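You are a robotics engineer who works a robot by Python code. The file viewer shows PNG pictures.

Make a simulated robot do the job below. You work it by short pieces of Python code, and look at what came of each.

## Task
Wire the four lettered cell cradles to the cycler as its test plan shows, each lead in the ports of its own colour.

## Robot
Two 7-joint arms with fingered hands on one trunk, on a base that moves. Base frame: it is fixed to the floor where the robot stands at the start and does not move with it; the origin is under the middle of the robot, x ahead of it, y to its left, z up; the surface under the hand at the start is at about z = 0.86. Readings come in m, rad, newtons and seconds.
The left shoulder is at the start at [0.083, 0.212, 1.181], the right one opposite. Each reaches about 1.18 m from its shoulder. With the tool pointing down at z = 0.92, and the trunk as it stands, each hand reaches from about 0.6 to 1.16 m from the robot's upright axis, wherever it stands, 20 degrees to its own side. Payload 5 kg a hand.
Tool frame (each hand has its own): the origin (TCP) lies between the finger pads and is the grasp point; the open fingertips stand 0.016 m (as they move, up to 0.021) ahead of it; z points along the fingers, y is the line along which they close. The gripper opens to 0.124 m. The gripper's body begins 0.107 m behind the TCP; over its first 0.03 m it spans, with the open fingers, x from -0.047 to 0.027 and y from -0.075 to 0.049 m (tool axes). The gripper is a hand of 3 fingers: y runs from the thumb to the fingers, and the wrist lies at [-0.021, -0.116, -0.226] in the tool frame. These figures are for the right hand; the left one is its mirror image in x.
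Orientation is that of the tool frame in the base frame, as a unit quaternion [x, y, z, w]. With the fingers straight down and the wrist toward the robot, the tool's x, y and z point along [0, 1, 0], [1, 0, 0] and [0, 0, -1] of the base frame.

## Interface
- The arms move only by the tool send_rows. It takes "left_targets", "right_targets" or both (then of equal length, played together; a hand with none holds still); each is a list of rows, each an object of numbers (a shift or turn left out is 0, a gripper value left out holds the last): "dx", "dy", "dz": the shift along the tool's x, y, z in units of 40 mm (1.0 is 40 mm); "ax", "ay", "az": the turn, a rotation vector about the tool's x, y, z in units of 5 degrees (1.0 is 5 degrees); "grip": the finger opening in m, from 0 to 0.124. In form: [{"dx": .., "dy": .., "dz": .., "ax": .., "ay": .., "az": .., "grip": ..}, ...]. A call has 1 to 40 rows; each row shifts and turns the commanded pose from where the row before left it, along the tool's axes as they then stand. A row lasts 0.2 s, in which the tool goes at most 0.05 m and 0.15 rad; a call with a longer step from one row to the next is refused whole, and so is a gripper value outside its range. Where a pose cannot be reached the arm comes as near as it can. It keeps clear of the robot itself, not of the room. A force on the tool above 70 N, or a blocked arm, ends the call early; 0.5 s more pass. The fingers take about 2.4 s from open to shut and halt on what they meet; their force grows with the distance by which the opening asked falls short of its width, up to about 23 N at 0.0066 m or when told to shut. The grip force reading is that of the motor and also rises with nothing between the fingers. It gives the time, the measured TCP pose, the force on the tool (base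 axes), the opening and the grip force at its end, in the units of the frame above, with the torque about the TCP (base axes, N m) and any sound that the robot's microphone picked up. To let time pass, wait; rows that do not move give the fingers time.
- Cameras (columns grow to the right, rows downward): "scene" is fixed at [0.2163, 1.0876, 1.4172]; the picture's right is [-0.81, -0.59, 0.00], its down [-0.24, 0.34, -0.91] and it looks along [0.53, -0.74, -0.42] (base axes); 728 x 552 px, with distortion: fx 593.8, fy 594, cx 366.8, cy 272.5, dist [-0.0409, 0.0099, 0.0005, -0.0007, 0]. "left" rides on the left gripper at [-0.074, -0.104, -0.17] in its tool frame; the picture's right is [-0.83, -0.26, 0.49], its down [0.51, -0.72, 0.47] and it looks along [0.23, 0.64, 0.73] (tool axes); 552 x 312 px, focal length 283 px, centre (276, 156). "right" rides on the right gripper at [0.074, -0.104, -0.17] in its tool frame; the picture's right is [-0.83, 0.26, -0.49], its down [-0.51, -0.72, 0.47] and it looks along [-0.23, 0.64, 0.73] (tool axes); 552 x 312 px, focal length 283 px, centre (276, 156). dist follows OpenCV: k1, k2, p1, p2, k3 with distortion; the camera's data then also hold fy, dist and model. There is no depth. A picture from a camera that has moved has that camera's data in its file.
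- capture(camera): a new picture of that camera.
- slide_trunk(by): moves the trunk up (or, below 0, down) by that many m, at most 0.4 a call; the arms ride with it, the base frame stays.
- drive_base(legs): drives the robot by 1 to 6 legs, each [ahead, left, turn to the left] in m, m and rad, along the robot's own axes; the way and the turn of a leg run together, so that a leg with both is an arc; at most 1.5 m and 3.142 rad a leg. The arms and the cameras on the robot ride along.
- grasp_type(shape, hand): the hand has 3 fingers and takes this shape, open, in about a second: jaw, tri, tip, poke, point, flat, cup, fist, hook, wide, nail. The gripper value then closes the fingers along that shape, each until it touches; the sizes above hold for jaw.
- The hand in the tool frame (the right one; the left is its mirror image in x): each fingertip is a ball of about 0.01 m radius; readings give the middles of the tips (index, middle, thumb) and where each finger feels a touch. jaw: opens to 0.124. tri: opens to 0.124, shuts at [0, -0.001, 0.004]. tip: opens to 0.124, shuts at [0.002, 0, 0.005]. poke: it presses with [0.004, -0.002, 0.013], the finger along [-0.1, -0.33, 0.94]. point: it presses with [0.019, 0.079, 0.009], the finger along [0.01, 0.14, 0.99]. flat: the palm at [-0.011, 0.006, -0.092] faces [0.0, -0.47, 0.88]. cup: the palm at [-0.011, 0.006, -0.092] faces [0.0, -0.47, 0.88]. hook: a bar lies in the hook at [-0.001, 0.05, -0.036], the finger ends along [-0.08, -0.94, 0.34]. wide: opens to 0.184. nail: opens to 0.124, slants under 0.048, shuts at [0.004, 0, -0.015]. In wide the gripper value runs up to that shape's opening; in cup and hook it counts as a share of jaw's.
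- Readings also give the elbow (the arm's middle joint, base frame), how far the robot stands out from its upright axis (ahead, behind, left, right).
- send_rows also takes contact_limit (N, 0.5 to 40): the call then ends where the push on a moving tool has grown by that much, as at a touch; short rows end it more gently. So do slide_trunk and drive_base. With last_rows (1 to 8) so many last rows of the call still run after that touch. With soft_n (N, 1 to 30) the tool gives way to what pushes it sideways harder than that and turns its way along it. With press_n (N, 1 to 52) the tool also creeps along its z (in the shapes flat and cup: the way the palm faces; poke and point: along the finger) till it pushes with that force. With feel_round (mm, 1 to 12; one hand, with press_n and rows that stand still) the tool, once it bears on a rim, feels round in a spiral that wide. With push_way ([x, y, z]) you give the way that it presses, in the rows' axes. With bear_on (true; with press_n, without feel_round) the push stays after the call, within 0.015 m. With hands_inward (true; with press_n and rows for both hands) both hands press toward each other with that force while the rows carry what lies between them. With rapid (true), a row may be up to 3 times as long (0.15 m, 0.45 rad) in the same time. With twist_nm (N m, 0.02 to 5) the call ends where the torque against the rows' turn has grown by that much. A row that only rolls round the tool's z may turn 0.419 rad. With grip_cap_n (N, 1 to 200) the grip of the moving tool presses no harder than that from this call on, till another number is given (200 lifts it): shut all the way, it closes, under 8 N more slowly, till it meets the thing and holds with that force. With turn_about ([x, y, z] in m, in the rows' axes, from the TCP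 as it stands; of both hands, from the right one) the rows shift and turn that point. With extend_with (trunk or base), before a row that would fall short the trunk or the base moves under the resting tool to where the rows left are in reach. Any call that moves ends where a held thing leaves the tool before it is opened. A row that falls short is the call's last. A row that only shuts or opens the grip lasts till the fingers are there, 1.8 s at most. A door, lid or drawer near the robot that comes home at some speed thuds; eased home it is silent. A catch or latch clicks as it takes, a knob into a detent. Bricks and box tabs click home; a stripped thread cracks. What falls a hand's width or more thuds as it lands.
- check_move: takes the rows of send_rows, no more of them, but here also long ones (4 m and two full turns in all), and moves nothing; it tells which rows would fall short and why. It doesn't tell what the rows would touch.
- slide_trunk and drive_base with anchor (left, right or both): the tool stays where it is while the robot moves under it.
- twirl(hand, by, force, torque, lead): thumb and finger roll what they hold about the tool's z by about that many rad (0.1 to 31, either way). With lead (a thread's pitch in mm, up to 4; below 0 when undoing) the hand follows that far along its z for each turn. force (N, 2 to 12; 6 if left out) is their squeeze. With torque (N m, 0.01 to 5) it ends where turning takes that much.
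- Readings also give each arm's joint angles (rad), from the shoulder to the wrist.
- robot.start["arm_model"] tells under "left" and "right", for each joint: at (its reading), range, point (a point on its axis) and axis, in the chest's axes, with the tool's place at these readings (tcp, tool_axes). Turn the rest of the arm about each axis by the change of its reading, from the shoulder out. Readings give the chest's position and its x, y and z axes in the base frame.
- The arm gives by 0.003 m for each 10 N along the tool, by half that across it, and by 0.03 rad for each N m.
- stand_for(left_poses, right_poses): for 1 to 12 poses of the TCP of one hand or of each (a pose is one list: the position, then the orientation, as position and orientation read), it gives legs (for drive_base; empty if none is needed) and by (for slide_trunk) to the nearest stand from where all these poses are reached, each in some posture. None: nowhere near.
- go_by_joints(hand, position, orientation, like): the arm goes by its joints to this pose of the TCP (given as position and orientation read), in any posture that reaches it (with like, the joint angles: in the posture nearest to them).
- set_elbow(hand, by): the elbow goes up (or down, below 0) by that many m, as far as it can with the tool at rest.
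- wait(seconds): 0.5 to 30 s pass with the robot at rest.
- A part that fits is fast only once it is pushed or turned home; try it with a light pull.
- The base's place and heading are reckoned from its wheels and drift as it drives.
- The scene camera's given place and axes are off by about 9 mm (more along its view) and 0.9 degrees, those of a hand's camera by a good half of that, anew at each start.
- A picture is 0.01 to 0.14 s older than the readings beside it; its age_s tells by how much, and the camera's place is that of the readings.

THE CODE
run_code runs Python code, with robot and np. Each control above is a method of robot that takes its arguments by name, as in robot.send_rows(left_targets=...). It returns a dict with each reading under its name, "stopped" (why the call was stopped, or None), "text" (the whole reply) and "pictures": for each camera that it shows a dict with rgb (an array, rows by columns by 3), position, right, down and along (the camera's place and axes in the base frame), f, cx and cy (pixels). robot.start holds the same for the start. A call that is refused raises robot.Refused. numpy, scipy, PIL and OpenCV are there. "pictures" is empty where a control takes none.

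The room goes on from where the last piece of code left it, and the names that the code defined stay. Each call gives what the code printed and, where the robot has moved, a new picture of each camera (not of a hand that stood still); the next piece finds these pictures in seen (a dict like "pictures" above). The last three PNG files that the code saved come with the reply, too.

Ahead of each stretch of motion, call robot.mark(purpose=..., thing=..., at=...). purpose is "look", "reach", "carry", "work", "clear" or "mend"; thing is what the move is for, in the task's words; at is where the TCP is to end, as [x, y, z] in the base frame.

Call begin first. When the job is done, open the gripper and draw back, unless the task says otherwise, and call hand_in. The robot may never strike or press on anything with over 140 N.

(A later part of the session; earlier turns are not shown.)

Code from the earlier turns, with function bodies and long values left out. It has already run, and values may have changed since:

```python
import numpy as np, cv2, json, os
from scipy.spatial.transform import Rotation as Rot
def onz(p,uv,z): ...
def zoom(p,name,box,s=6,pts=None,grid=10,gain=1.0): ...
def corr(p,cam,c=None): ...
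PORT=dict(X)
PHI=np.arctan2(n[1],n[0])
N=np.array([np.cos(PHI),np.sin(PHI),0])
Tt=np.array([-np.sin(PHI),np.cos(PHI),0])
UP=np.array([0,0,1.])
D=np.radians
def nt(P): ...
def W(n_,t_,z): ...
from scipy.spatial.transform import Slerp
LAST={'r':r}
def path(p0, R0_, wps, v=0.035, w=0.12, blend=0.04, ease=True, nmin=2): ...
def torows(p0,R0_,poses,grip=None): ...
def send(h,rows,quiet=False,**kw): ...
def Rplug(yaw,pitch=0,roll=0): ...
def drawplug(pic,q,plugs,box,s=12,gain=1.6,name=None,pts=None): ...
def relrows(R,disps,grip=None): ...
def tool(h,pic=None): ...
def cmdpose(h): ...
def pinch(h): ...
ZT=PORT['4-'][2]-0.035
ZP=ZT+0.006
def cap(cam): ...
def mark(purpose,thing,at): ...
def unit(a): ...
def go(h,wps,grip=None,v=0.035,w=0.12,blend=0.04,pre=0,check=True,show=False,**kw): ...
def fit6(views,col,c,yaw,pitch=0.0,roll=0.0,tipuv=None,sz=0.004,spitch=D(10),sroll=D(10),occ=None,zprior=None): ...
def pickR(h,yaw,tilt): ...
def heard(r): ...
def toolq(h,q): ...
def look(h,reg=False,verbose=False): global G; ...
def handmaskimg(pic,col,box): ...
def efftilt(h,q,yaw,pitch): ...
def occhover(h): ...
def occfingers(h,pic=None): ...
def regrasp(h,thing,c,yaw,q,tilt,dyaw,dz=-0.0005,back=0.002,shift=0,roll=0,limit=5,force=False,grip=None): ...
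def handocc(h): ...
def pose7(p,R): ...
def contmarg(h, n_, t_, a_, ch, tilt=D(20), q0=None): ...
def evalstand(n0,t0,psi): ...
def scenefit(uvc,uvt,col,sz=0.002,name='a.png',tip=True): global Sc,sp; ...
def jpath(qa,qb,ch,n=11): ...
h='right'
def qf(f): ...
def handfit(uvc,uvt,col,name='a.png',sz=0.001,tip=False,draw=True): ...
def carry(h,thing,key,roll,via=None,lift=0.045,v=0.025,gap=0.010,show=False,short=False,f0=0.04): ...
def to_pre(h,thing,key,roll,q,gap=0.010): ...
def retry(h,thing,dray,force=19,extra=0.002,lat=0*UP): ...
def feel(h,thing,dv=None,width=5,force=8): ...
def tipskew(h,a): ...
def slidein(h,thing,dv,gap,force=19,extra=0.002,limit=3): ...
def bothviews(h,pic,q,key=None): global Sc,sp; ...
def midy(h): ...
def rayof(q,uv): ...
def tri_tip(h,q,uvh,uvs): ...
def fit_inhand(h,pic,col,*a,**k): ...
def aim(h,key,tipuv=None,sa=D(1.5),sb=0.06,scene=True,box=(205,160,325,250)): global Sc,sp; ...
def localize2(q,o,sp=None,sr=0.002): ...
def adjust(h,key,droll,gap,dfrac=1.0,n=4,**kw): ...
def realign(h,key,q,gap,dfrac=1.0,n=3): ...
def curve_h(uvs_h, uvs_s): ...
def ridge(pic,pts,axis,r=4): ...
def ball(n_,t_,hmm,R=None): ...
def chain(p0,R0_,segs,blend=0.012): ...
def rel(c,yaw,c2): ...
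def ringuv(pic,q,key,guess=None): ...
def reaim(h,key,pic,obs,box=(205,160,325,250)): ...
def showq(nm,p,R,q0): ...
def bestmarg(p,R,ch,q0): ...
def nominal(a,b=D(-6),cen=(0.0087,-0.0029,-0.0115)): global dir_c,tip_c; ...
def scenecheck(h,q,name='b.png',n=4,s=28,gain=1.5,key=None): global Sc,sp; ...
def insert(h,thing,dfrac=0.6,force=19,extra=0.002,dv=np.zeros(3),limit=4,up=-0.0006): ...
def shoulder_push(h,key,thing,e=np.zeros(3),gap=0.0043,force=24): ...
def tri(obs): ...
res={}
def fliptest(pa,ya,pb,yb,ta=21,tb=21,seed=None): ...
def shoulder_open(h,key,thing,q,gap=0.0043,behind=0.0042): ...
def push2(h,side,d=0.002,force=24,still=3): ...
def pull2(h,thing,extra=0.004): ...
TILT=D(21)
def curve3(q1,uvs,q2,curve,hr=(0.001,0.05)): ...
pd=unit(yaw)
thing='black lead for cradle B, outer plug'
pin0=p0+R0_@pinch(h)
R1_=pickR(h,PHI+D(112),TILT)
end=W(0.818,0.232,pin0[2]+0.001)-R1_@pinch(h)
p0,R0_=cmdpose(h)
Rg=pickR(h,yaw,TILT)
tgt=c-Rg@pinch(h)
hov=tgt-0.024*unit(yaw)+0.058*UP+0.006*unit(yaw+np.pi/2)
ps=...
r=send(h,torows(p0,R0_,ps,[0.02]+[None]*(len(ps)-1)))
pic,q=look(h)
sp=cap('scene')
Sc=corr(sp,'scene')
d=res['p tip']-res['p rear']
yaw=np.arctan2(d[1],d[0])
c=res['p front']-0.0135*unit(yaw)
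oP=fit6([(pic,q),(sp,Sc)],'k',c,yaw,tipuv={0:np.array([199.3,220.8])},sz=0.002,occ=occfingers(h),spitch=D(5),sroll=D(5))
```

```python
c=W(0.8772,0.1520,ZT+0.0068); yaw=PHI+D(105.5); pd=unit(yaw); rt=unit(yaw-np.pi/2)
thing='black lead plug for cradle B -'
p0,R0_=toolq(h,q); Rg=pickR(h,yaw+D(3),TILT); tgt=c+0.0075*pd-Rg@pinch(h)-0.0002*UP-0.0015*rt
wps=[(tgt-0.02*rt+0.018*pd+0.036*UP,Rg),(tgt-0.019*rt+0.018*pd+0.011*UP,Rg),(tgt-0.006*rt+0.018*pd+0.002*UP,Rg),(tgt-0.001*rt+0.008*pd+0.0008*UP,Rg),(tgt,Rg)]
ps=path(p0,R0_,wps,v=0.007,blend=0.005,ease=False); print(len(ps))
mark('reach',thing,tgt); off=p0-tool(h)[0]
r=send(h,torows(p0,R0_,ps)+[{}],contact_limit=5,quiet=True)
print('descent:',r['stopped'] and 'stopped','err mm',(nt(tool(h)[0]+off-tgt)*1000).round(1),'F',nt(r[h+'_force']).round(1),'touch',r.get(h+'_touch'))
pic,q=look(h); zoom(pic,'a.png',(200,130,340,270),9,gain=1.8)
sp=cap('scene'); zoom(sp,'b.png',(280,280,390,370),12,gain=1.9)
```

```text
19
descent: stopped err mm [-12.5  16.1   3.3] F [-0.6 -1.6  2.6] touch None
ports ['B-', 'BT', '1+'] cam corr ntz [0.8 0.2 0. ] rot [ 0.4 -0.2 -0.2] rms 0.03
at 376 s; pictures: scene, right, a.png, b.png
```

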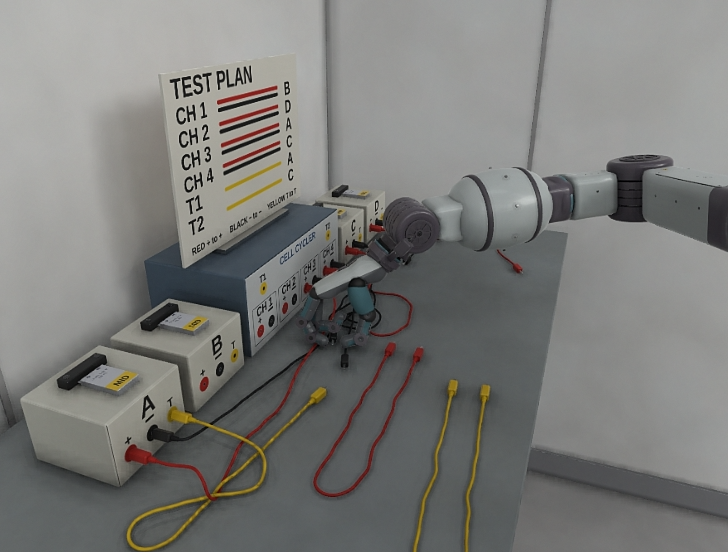

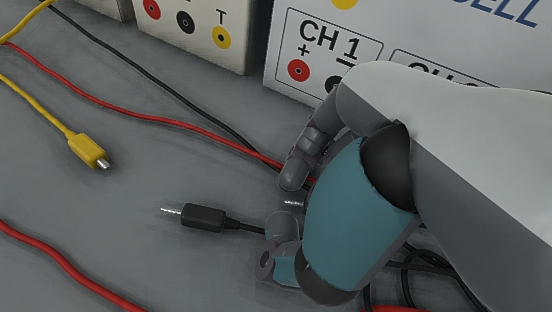

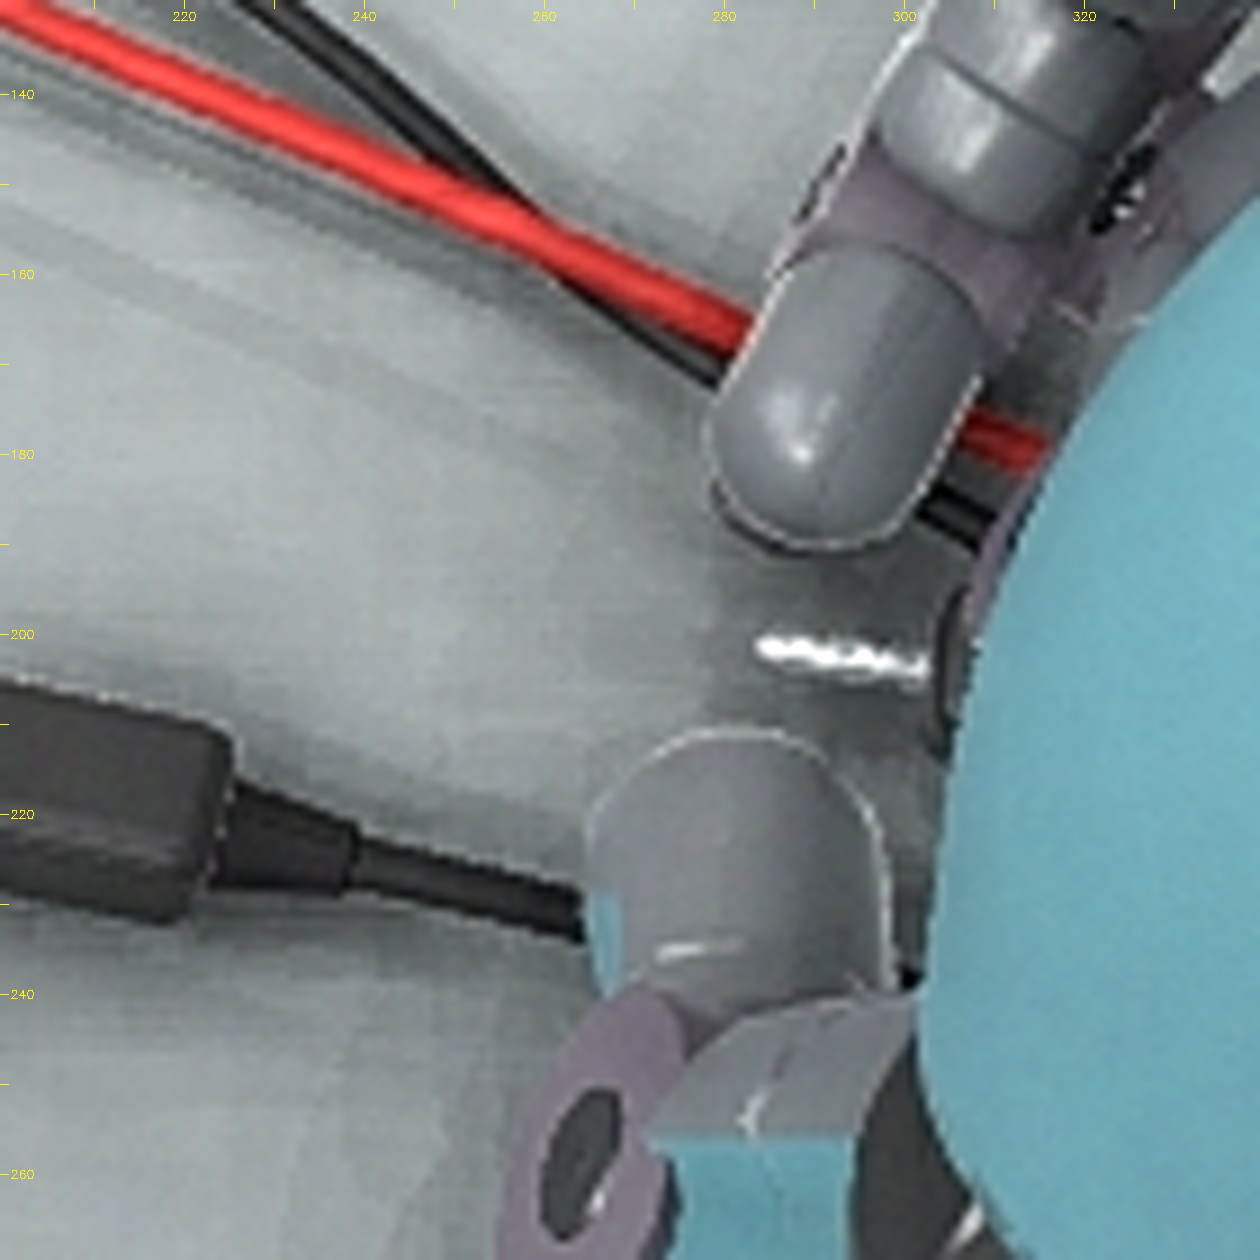

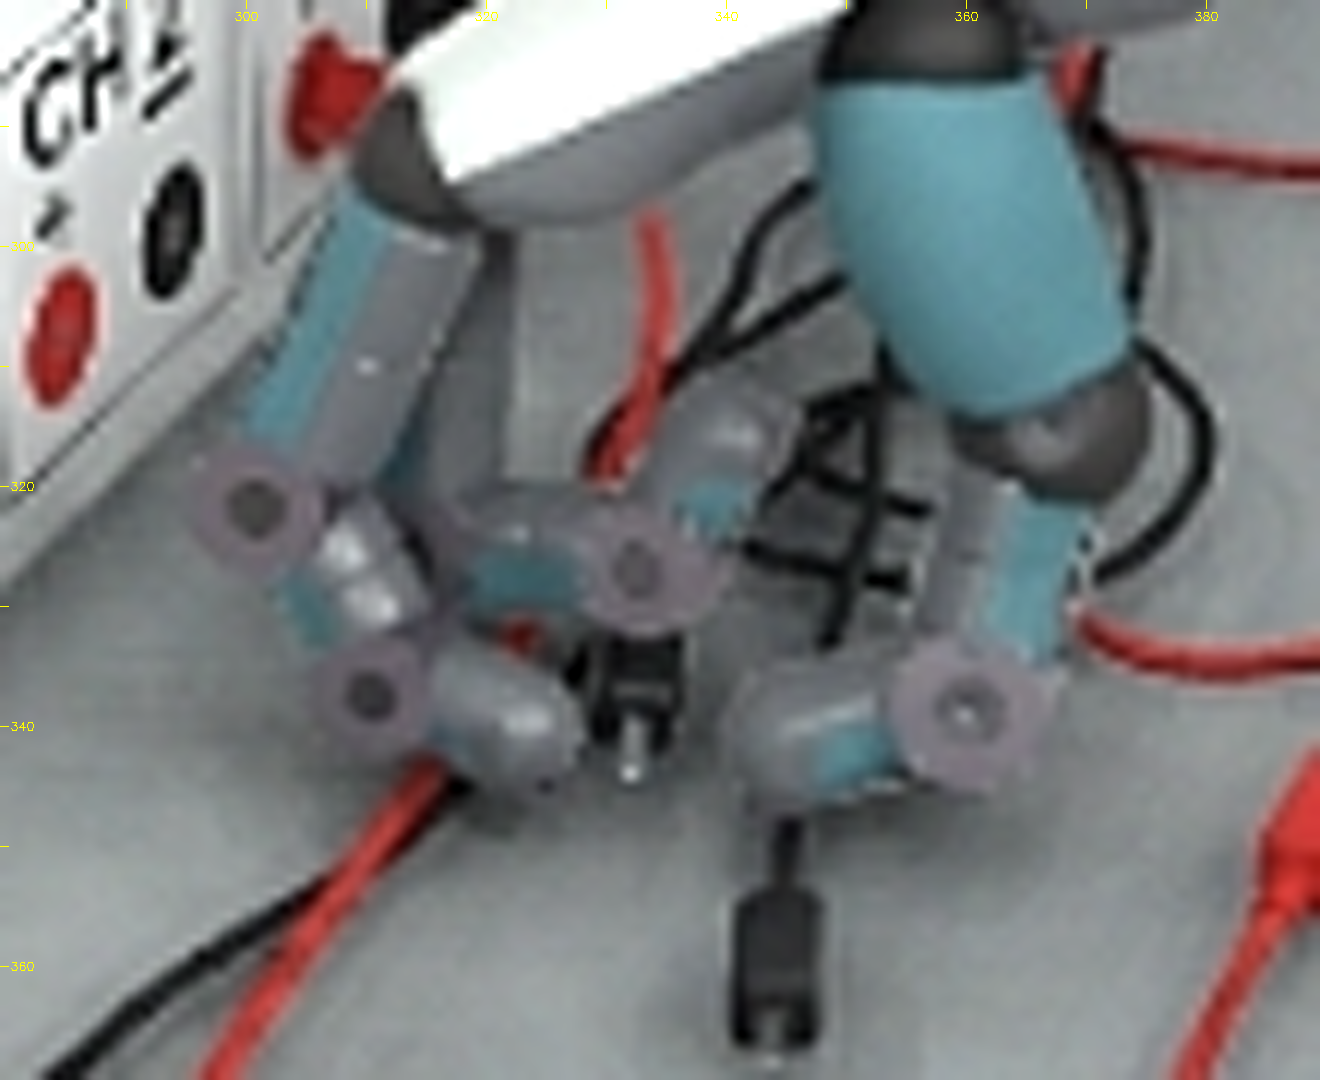

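```python
Sc=corr(sp,'scene')
for nm,uv,us in [('p tip',(283.3,201.3),(332,343.8)),('p front',(303.5,204),(332.4,339.3))]:
    P,e_=tri([(q,np.array(uv,float)),(Sc,np.array(us,float))]); res[nm]=P; print(nm,nt(P).round(4),'h',round((P[2]-ZT)*1000,1),e_,'on table',nt(onz(q,uv,ZP)).round(4))
d=onz(q,(283.3,201.3),ZP)-onz(q,(303.5,204),ZP); yaw=np.arctan2(d[1],d[0]); c=res['p front']-0.0135*unit(yaw); print(np.degrees(yaw-PHI),nt(c))
pp,RR=toolq(h,q)
for f in LAST['r'][h+'_fingertips']: P=pp+RR@np.array(f); print(rel(c,yaw,P),'h',round((P[2]-ZT)*1000,1))
for uv in [(309,189),(302,185),(279,172),(262,161)]: print('K1',uv,[rel(c,yaw,np.array(onz(q,uv,ZT+z)).reshape(3)) for z in (0.002,0.008)])
for uv in [(315,180),(283,167)]: print('R1',uv,[rel(c,yaw,np.array(onz(q,uv,ZT+z)).reshape(3)) for z in (0.003,0.008)])
for uv in [(262,231),(240,224)]: print('K2q',uv,[rel(c,yaw,np.array(onz(q,uv,ZT+z)).reshape(3)) for z in (0.003,0.008)])
```

```text
p tip [0.8656 0.1748 0.8692] h 8.0 [[0.2, -0.4], [0.1, 0.1]] on table [0.8664 0.1749 0.8673]
p front [0.8709 0.1611 0.8697] h 8.4 [[0.1, -0.1], [0.1, 0.0]] on table [0.8723 0.1612 0.8673]
113.13604690041451 [0.8762 0.1487 0.8697]
along 23 left -19 h 12.0
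along -4 left 11 h 45.7
along 30 left 22 h 12.6
K1 (309, 189) ['along 8 left -18', 'along 9 left -14']
K1 (302, 185) ['along 13 left -20', 'along 15 left -16']
K1 (279, 172) ['along 32 left -30', 'along 33 left -25']
K1 (262, 161) ['along 46 left -38', 'along 47 left -34']
R1 (315, 180) ['along 3 left -26', 'along 4 left -23']
R1 (283, 167) ['along 29 left -35', 'along 30 left -31']
K2q (262, 231) ['along 41 left 22', 'along 41 left 24']
K2q (240, 224) ['along 56 left 19', 'along 56 left 21']
at 376 s; pictures: none, as the robot has not moved
```

```python
pd=unit(yaw); rt=unit(yaw-np.pi/2)
p0,R0_=toolq(h,q); Rg=pickR(h,yaw+D(2),TILT); tgt=c+0.006*pd-Rg@pinch(h); tgt[2]=p0[2]-0.0005
print(nt(tgt-p0)*1000)
Rm_=Slerp([0,1],Rot.from_matrix([R0_,Rg]))(0.5).as_matrix()
ps=path(p0,R0_,[((p0+tgt)/2+0.002*UP,Rm_),(tgt+0.0015*UP,Rg),(tgt,Rg)],v=0.005,w=0.05,blend=0.003,ease=False)
off=p0-tool(h)[0]
r=send(h,torows(p0,R0_,ps)+[{}],contact_limit=5,quiet=True)
err=tool(h)[0]+off-tgt
print('descent:',r['stopped'] and 'stopped','err mm',(nt(err)*1000).round(1),'F',nt(r[h+'_force']).round(1),'touch',r.get(h+'_touch'))
pic,q=look(h); zoom(pic,'a.png',(200,130,340,270),9,gain=1.8)
sp=cap('scene'); zoom(sp,'b.png',(280,280,390,370),12,gain=1.9)
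```

```text
[ 11.7132 -19.7654  -0.5   ]
descent: None err mm [-0.8  2.5 -0.2] F [0.1 2.7 3. ] touch None
ports ['B-', 'BT', '1+'] cam corr ntz [ 1.8  0.1 -0. ] rot [-0.1  0.  -0.3] rms 0.04
at 378 s; pictures: scene, right, a.png, b.png
```

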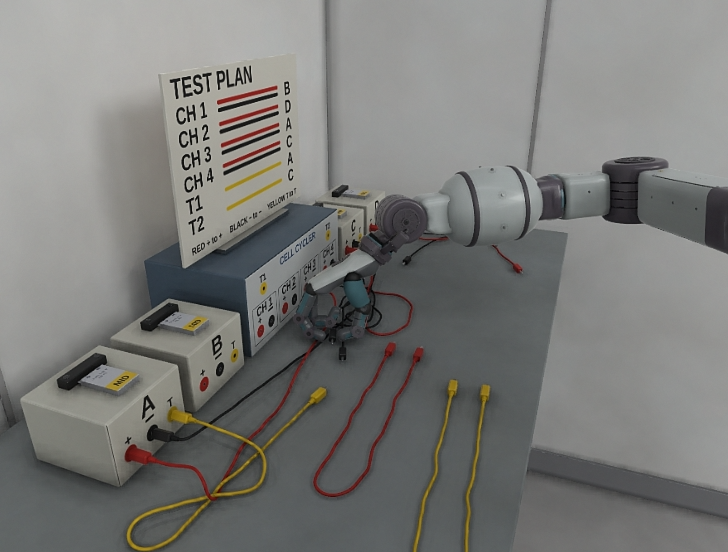

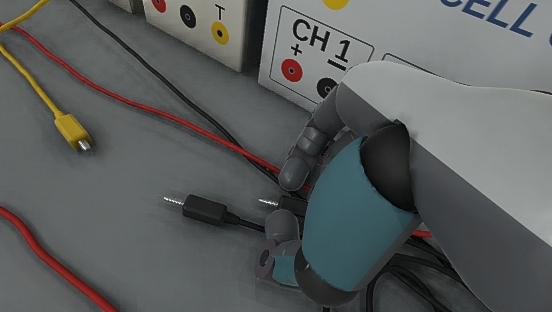

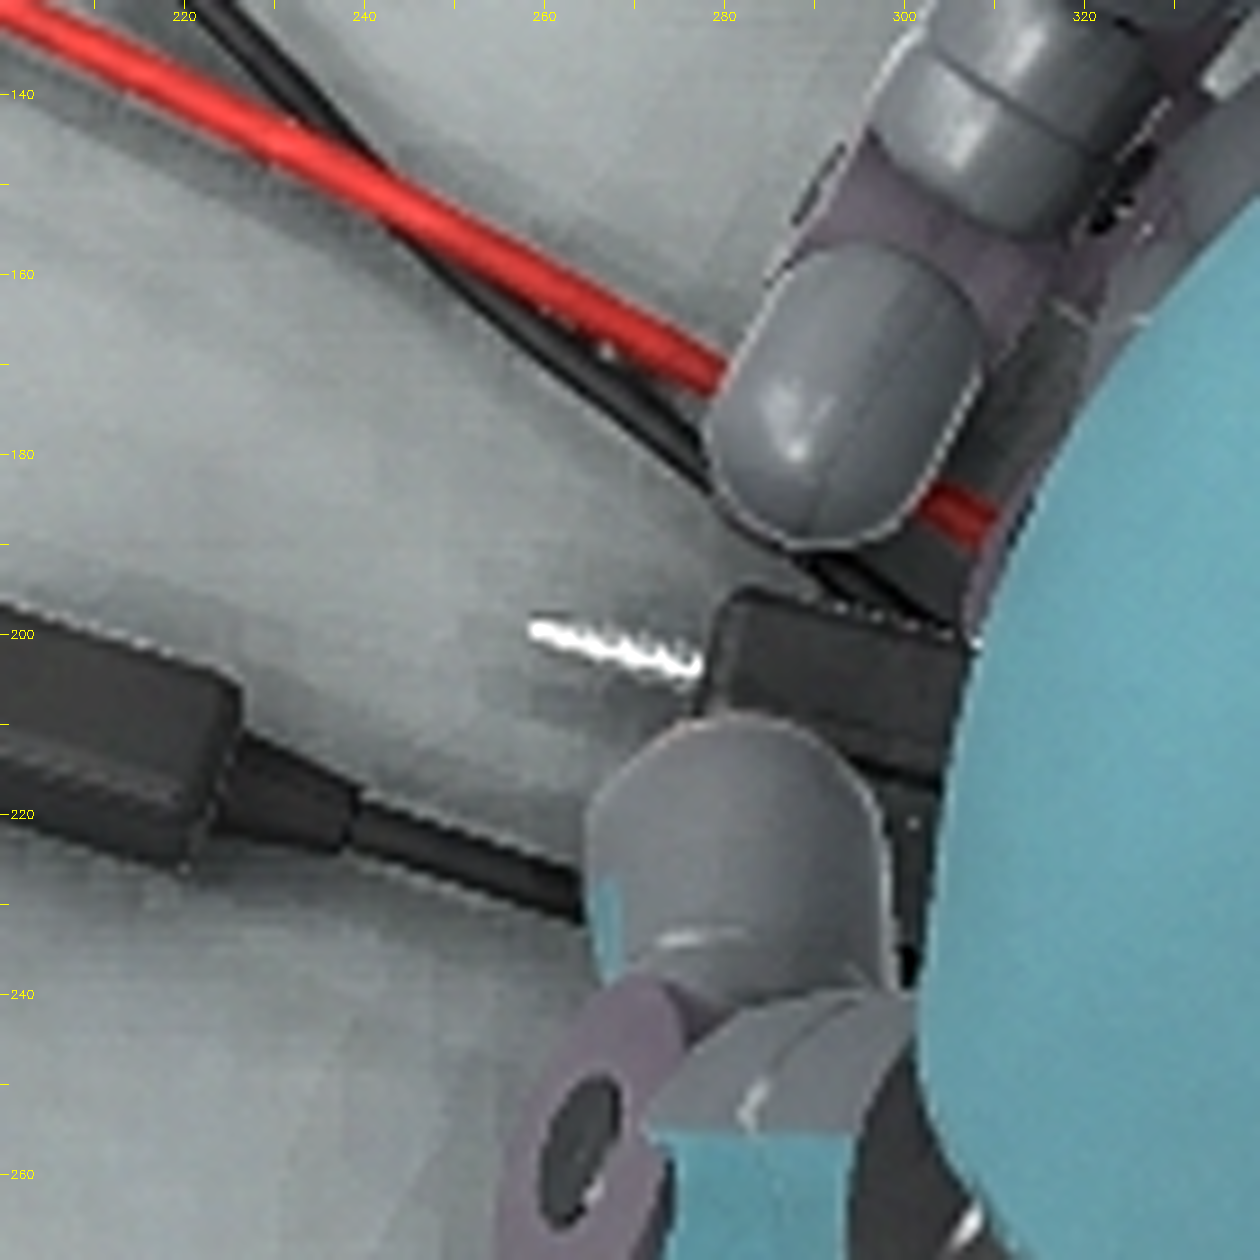

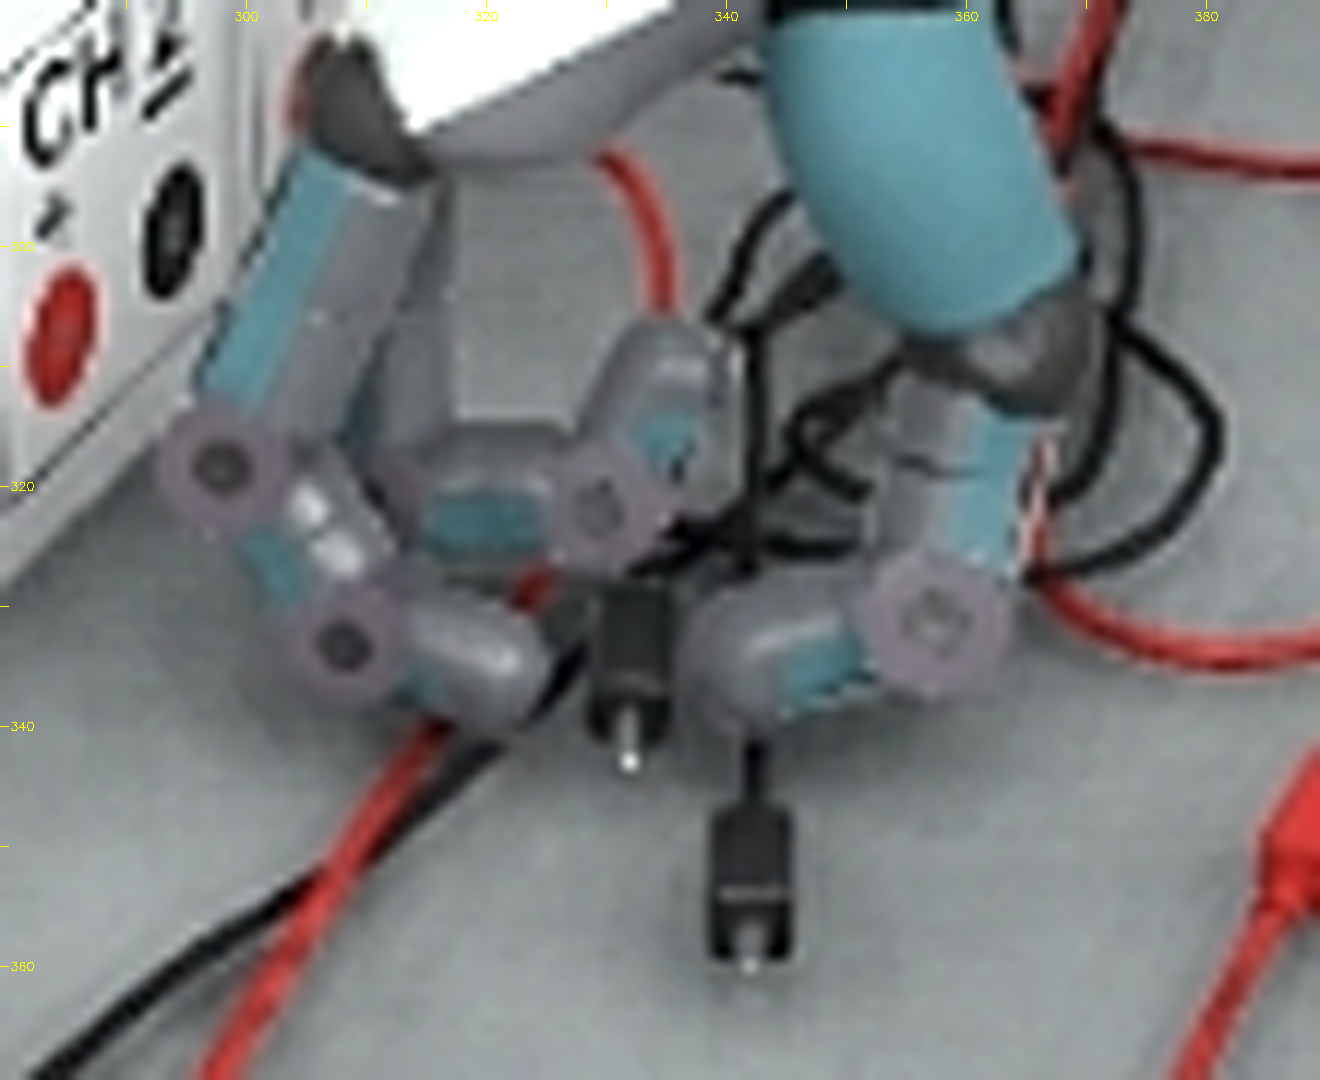

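```python
pp,RR=tool(h)
r=send(h,relrows(RR,[-0.0015*pd+0.0008*UP-0.0005*rt,-0.0015*pd-0.0005*UP])+[{'grip':0.0},{}],grip_cap_n=15,quiet=True)
print('closed: w',r[h+'_grip_width'],'gf',r[h+'_grasp_force'],'F',nt(r[h+'_mean force']).round(1),'touch',r.get(h+'_touch'),r[h+'_fingertips'])
pic,q=look(h); zoom(pic,'a.png',(205,160,325,250),10,gain=1.8,grid=5)
sp=cap('scene'); zoom(sp,'b.png',(290,290,380,370),12,gain=1.9)
```

```text
closed: w 0.009 gf 14.8 F [0.9 1.7 2.8] touch [[0.0035, 0.0059, -0.0126], None, [0.0029, -0.0072, -0.0158]] [[0.0062, 0.0127, -0.0148], [-0.0134, -0.0047, -0.0662], [0.0039, -0.0154, -0.0182]]
ports ['B-', 'BT', '1+'] cam corr ntz [1.  0.7 0.1] rot [ 0.6 -0.7  0.3] rms 0.06
at 380 s; pictures: scene, right, a.png, b.png
```

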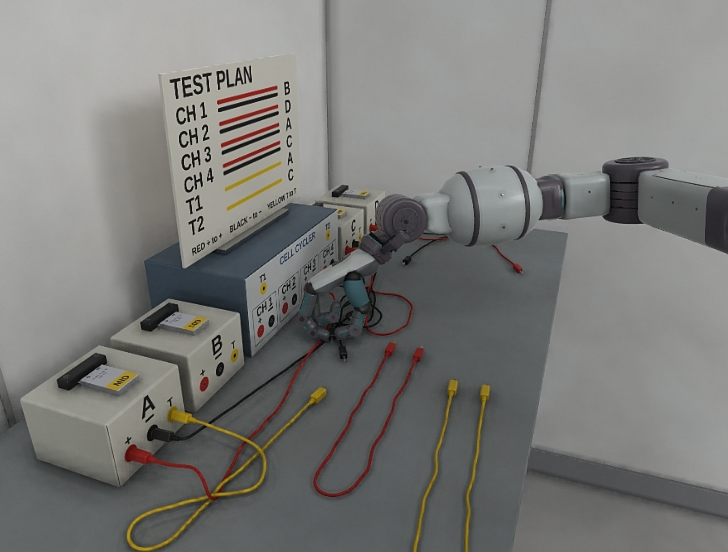

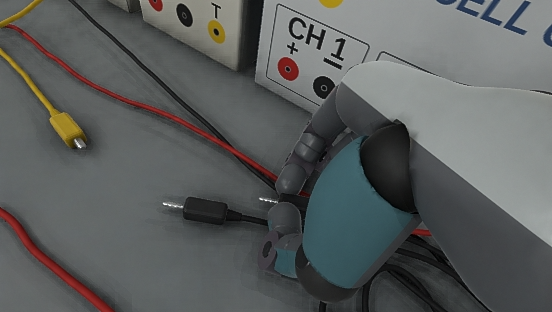

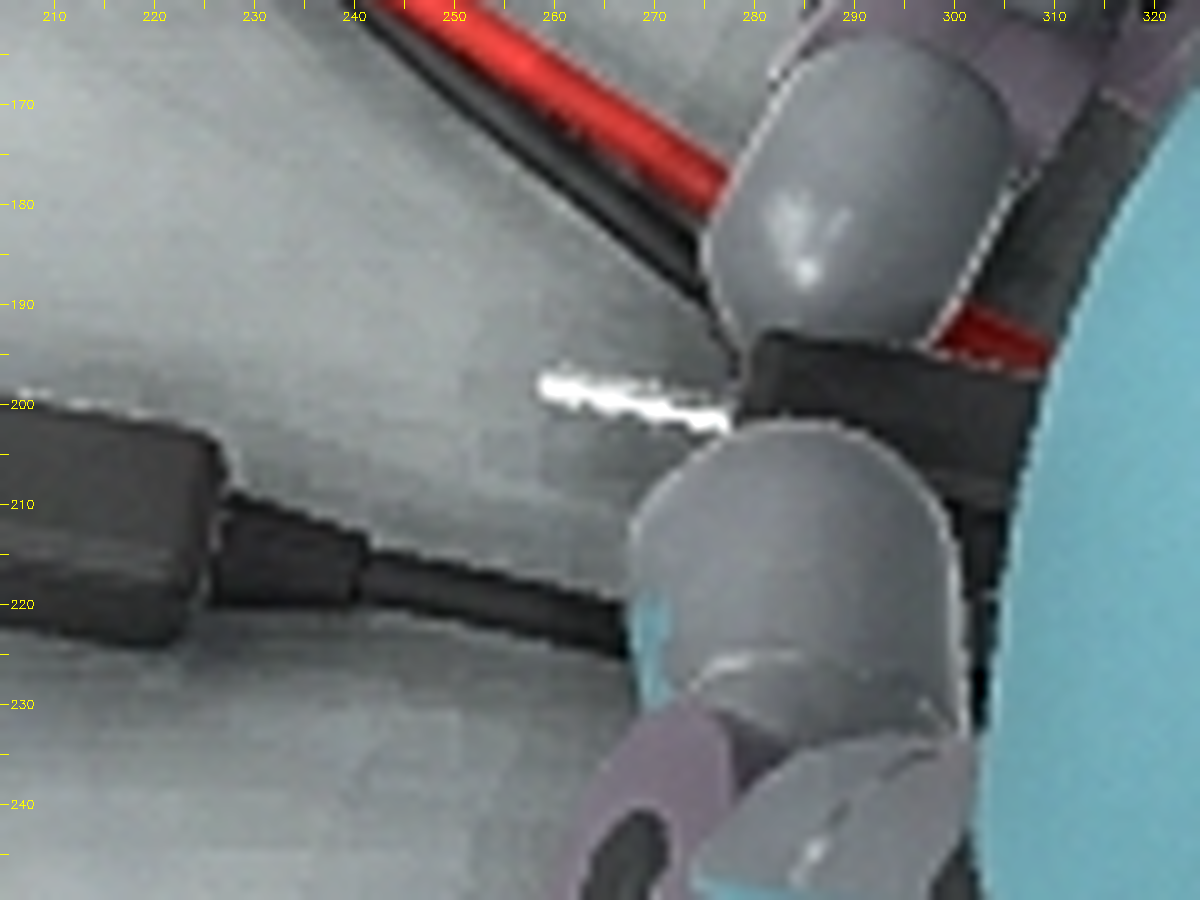

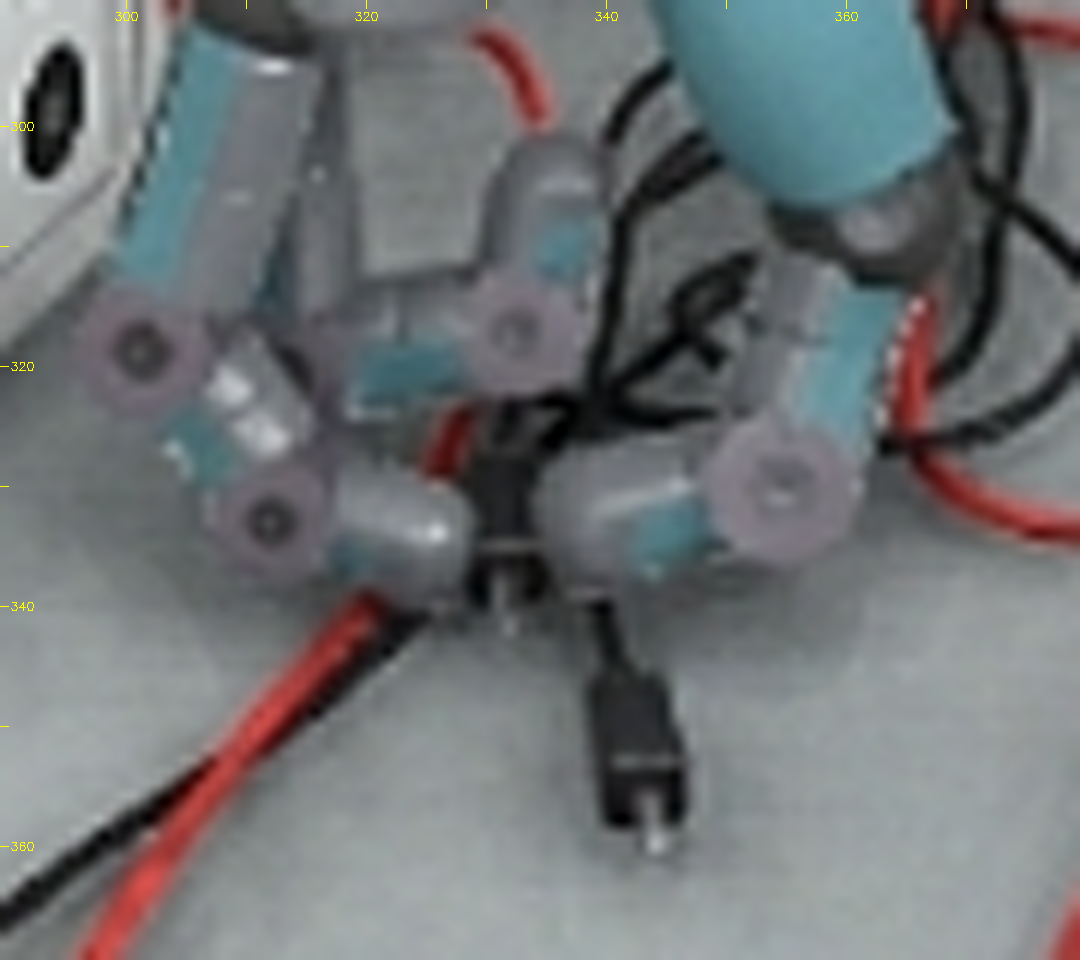

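```python
p0,R0_=cmdpose(h); pin0=p0+R0_@pinch(h)
R1_=pickR(h,PHI+D(95),TILT)
mark('carry',thing,PORT['B-']-0.01*N)
wps=[(p0+0.012*UP+0.002*pd,R0_),(p0+0.03*UP+0.04*pd,R0_),(W(0.865,0.35,0.908)-R1_@pinch(h),R1_)]
r=go(h,wps,v=0.0095,w=0.06,blend=0.015,contact_limit=7,grip_cap_n=200)
pic,q=look(h); zoom(pic,'a.png',(205,160,325,250),10,gain=1.8,grid=5)
sp=cap('scene'); zoom(sp,'b.png',(220,250,420,410),7,gain=1.9)
```

```text
t 389.0 stop: None | ntz [0.8671 0.3493 0.8945] F ntz [-0.7 -2.1  0. ] M [0.03, 0.03, -0.01] w 0.0056 gf 22.8
   q [1.843, 0.876, -1.407, 2.044, 0.902, -1.047, 1.351] elbow [ 0.49 -0.12  1.09] tips [[0.007, 0.0133, -0.0133], [-0.0128, -0.0023, -0.0721], [0.0037, -0.0137, -0.0162]]
   > right_touch: [[0.0041, 0.0061, -0.0113], -, [0.0017, -0.0072, -0.012]]
   > right joints allow a turn about the tool's z of: [1.92, -3.84]
ports ['B+'] cam corr ntz [-0.3 -0.1 -0. ] rot [-0.   0.1 -0. ] rms 0.0
at 391 s; pictures: scene, right, a.png, b.png
```

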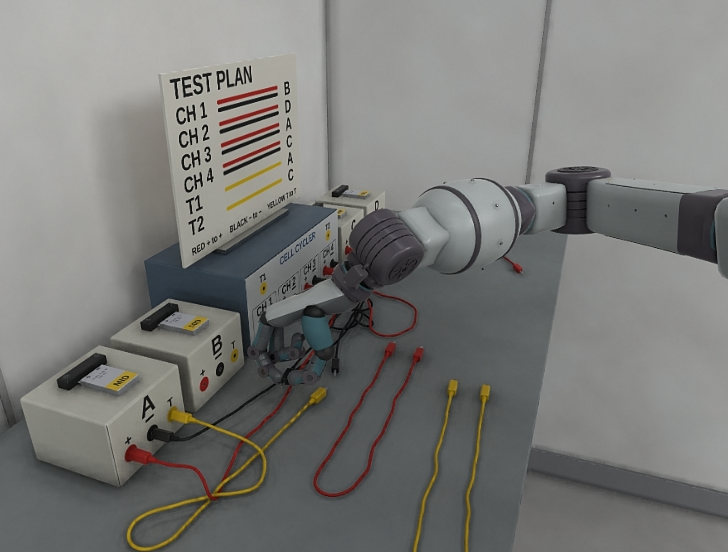

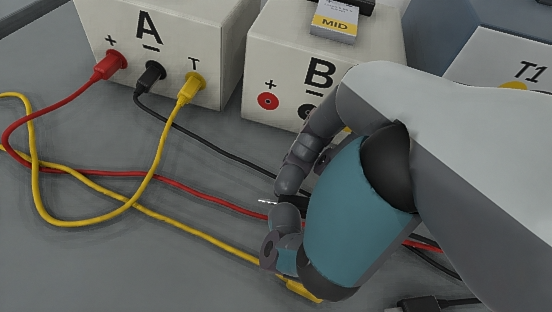

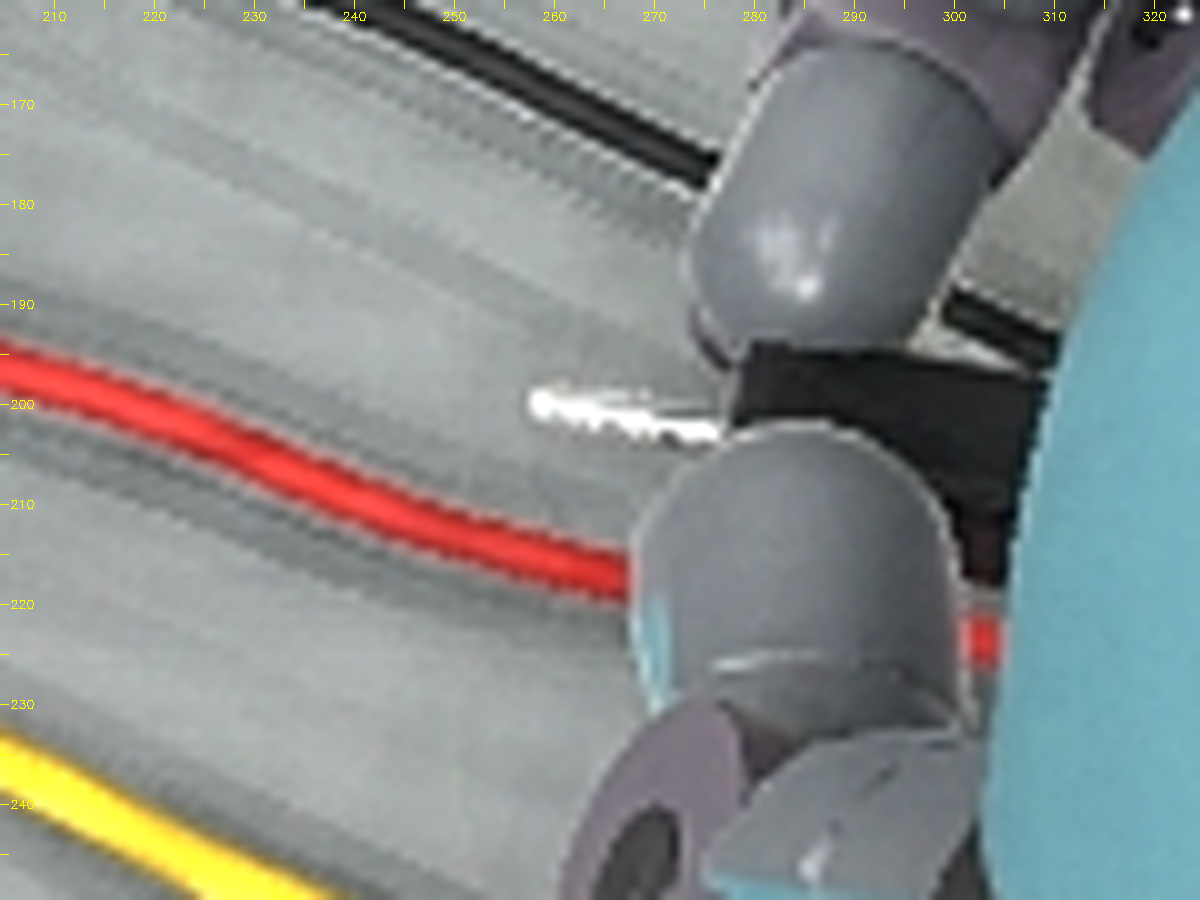

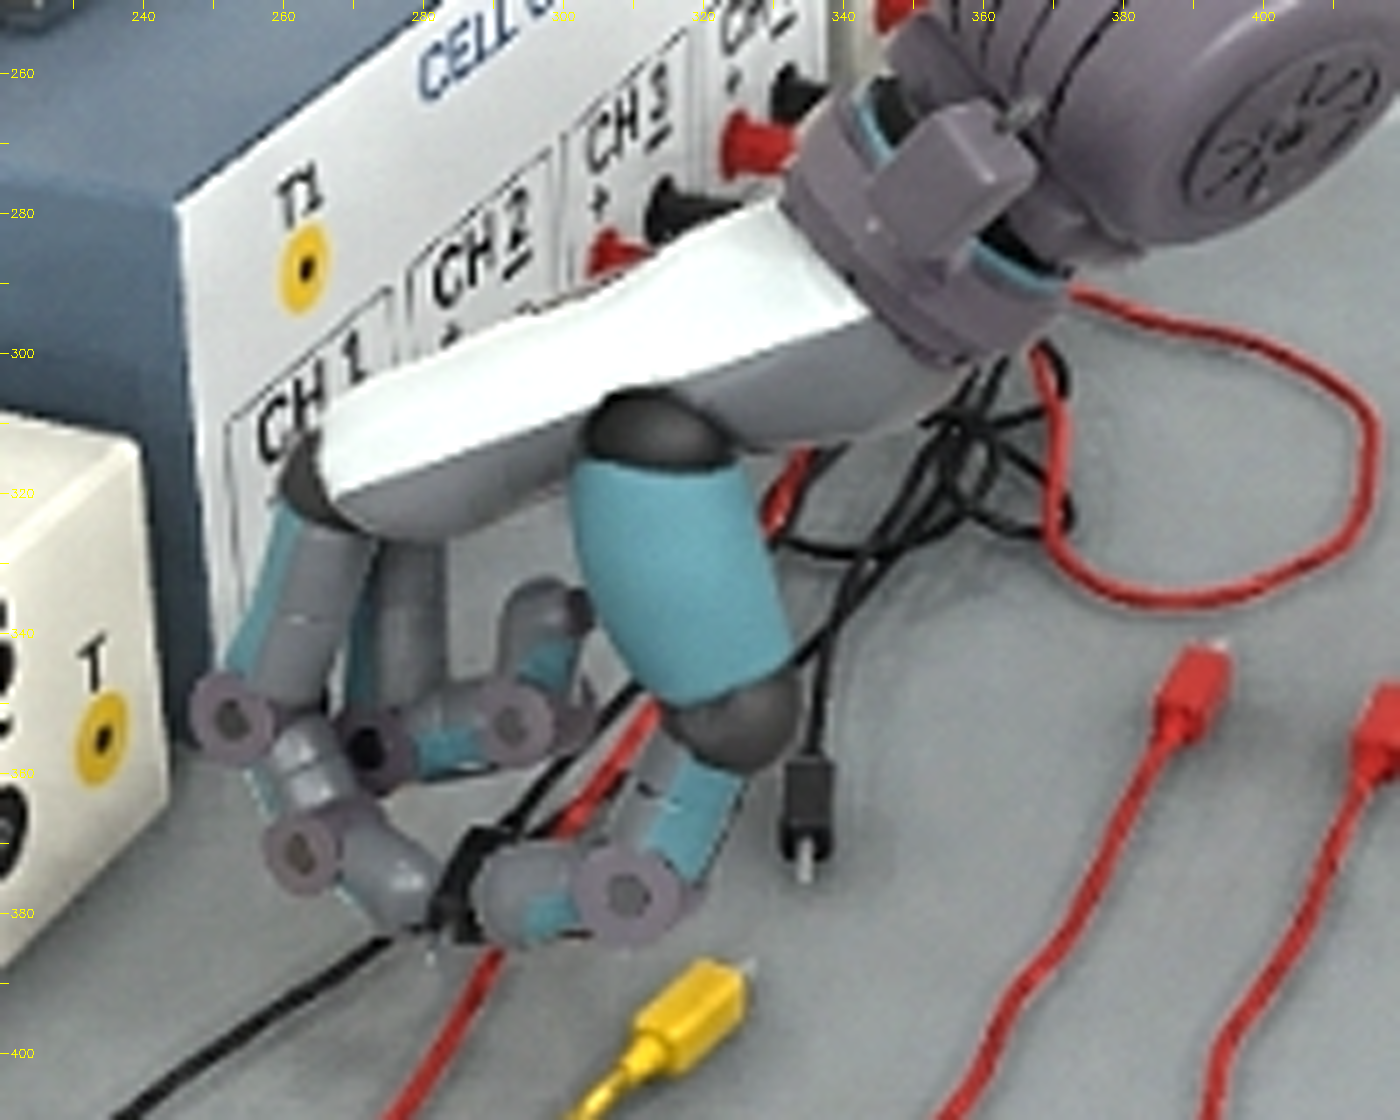

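```python
p0,R0_=cmdpose(h)
r=go(h,[(p0+0.072*Tt+0.006*UP,R0_)],v=0.007,w=0.06,contact_limit=5)
pic,q=look(h); zoom(pic,'a.png',(205,160,325,250),10,gain=1.8,grid=5)
sp=cap('scene'); zoom(sp,'b.png',(220,250,420,410),7,gain=1.9)
```

```text
t 394.4 stop: None | ntz [0.8669 0.4206 0.9015] F ntz [-0.2 -0.5 -0.4] M [0.02, 0.0, 0.03] w 0.0057 gf 23.4
   q [1.847, 0.738, -1.405, 2.035, 0.84, -1.141, 1.454] elbow [ 0.54 -0.08  1.08] tips [[0.007, 0.0133, -0.0133], [-0.0128, -0.0023, -0.0721], [0.0019, -0.0148, -0.0177]]
   > right_touch: [[0.004, 0.0059, -0.0102], -, [0.0015, -0.007, -0.0124]]
   > right joints allow a turn about the tool's z of: [1.745, -4.014]
ports [] cam corr ntz [0. 0. 0.] rot [0. 0. 0.] rms None
at 396 s; pictures: scene, right, a.png, b.png
```

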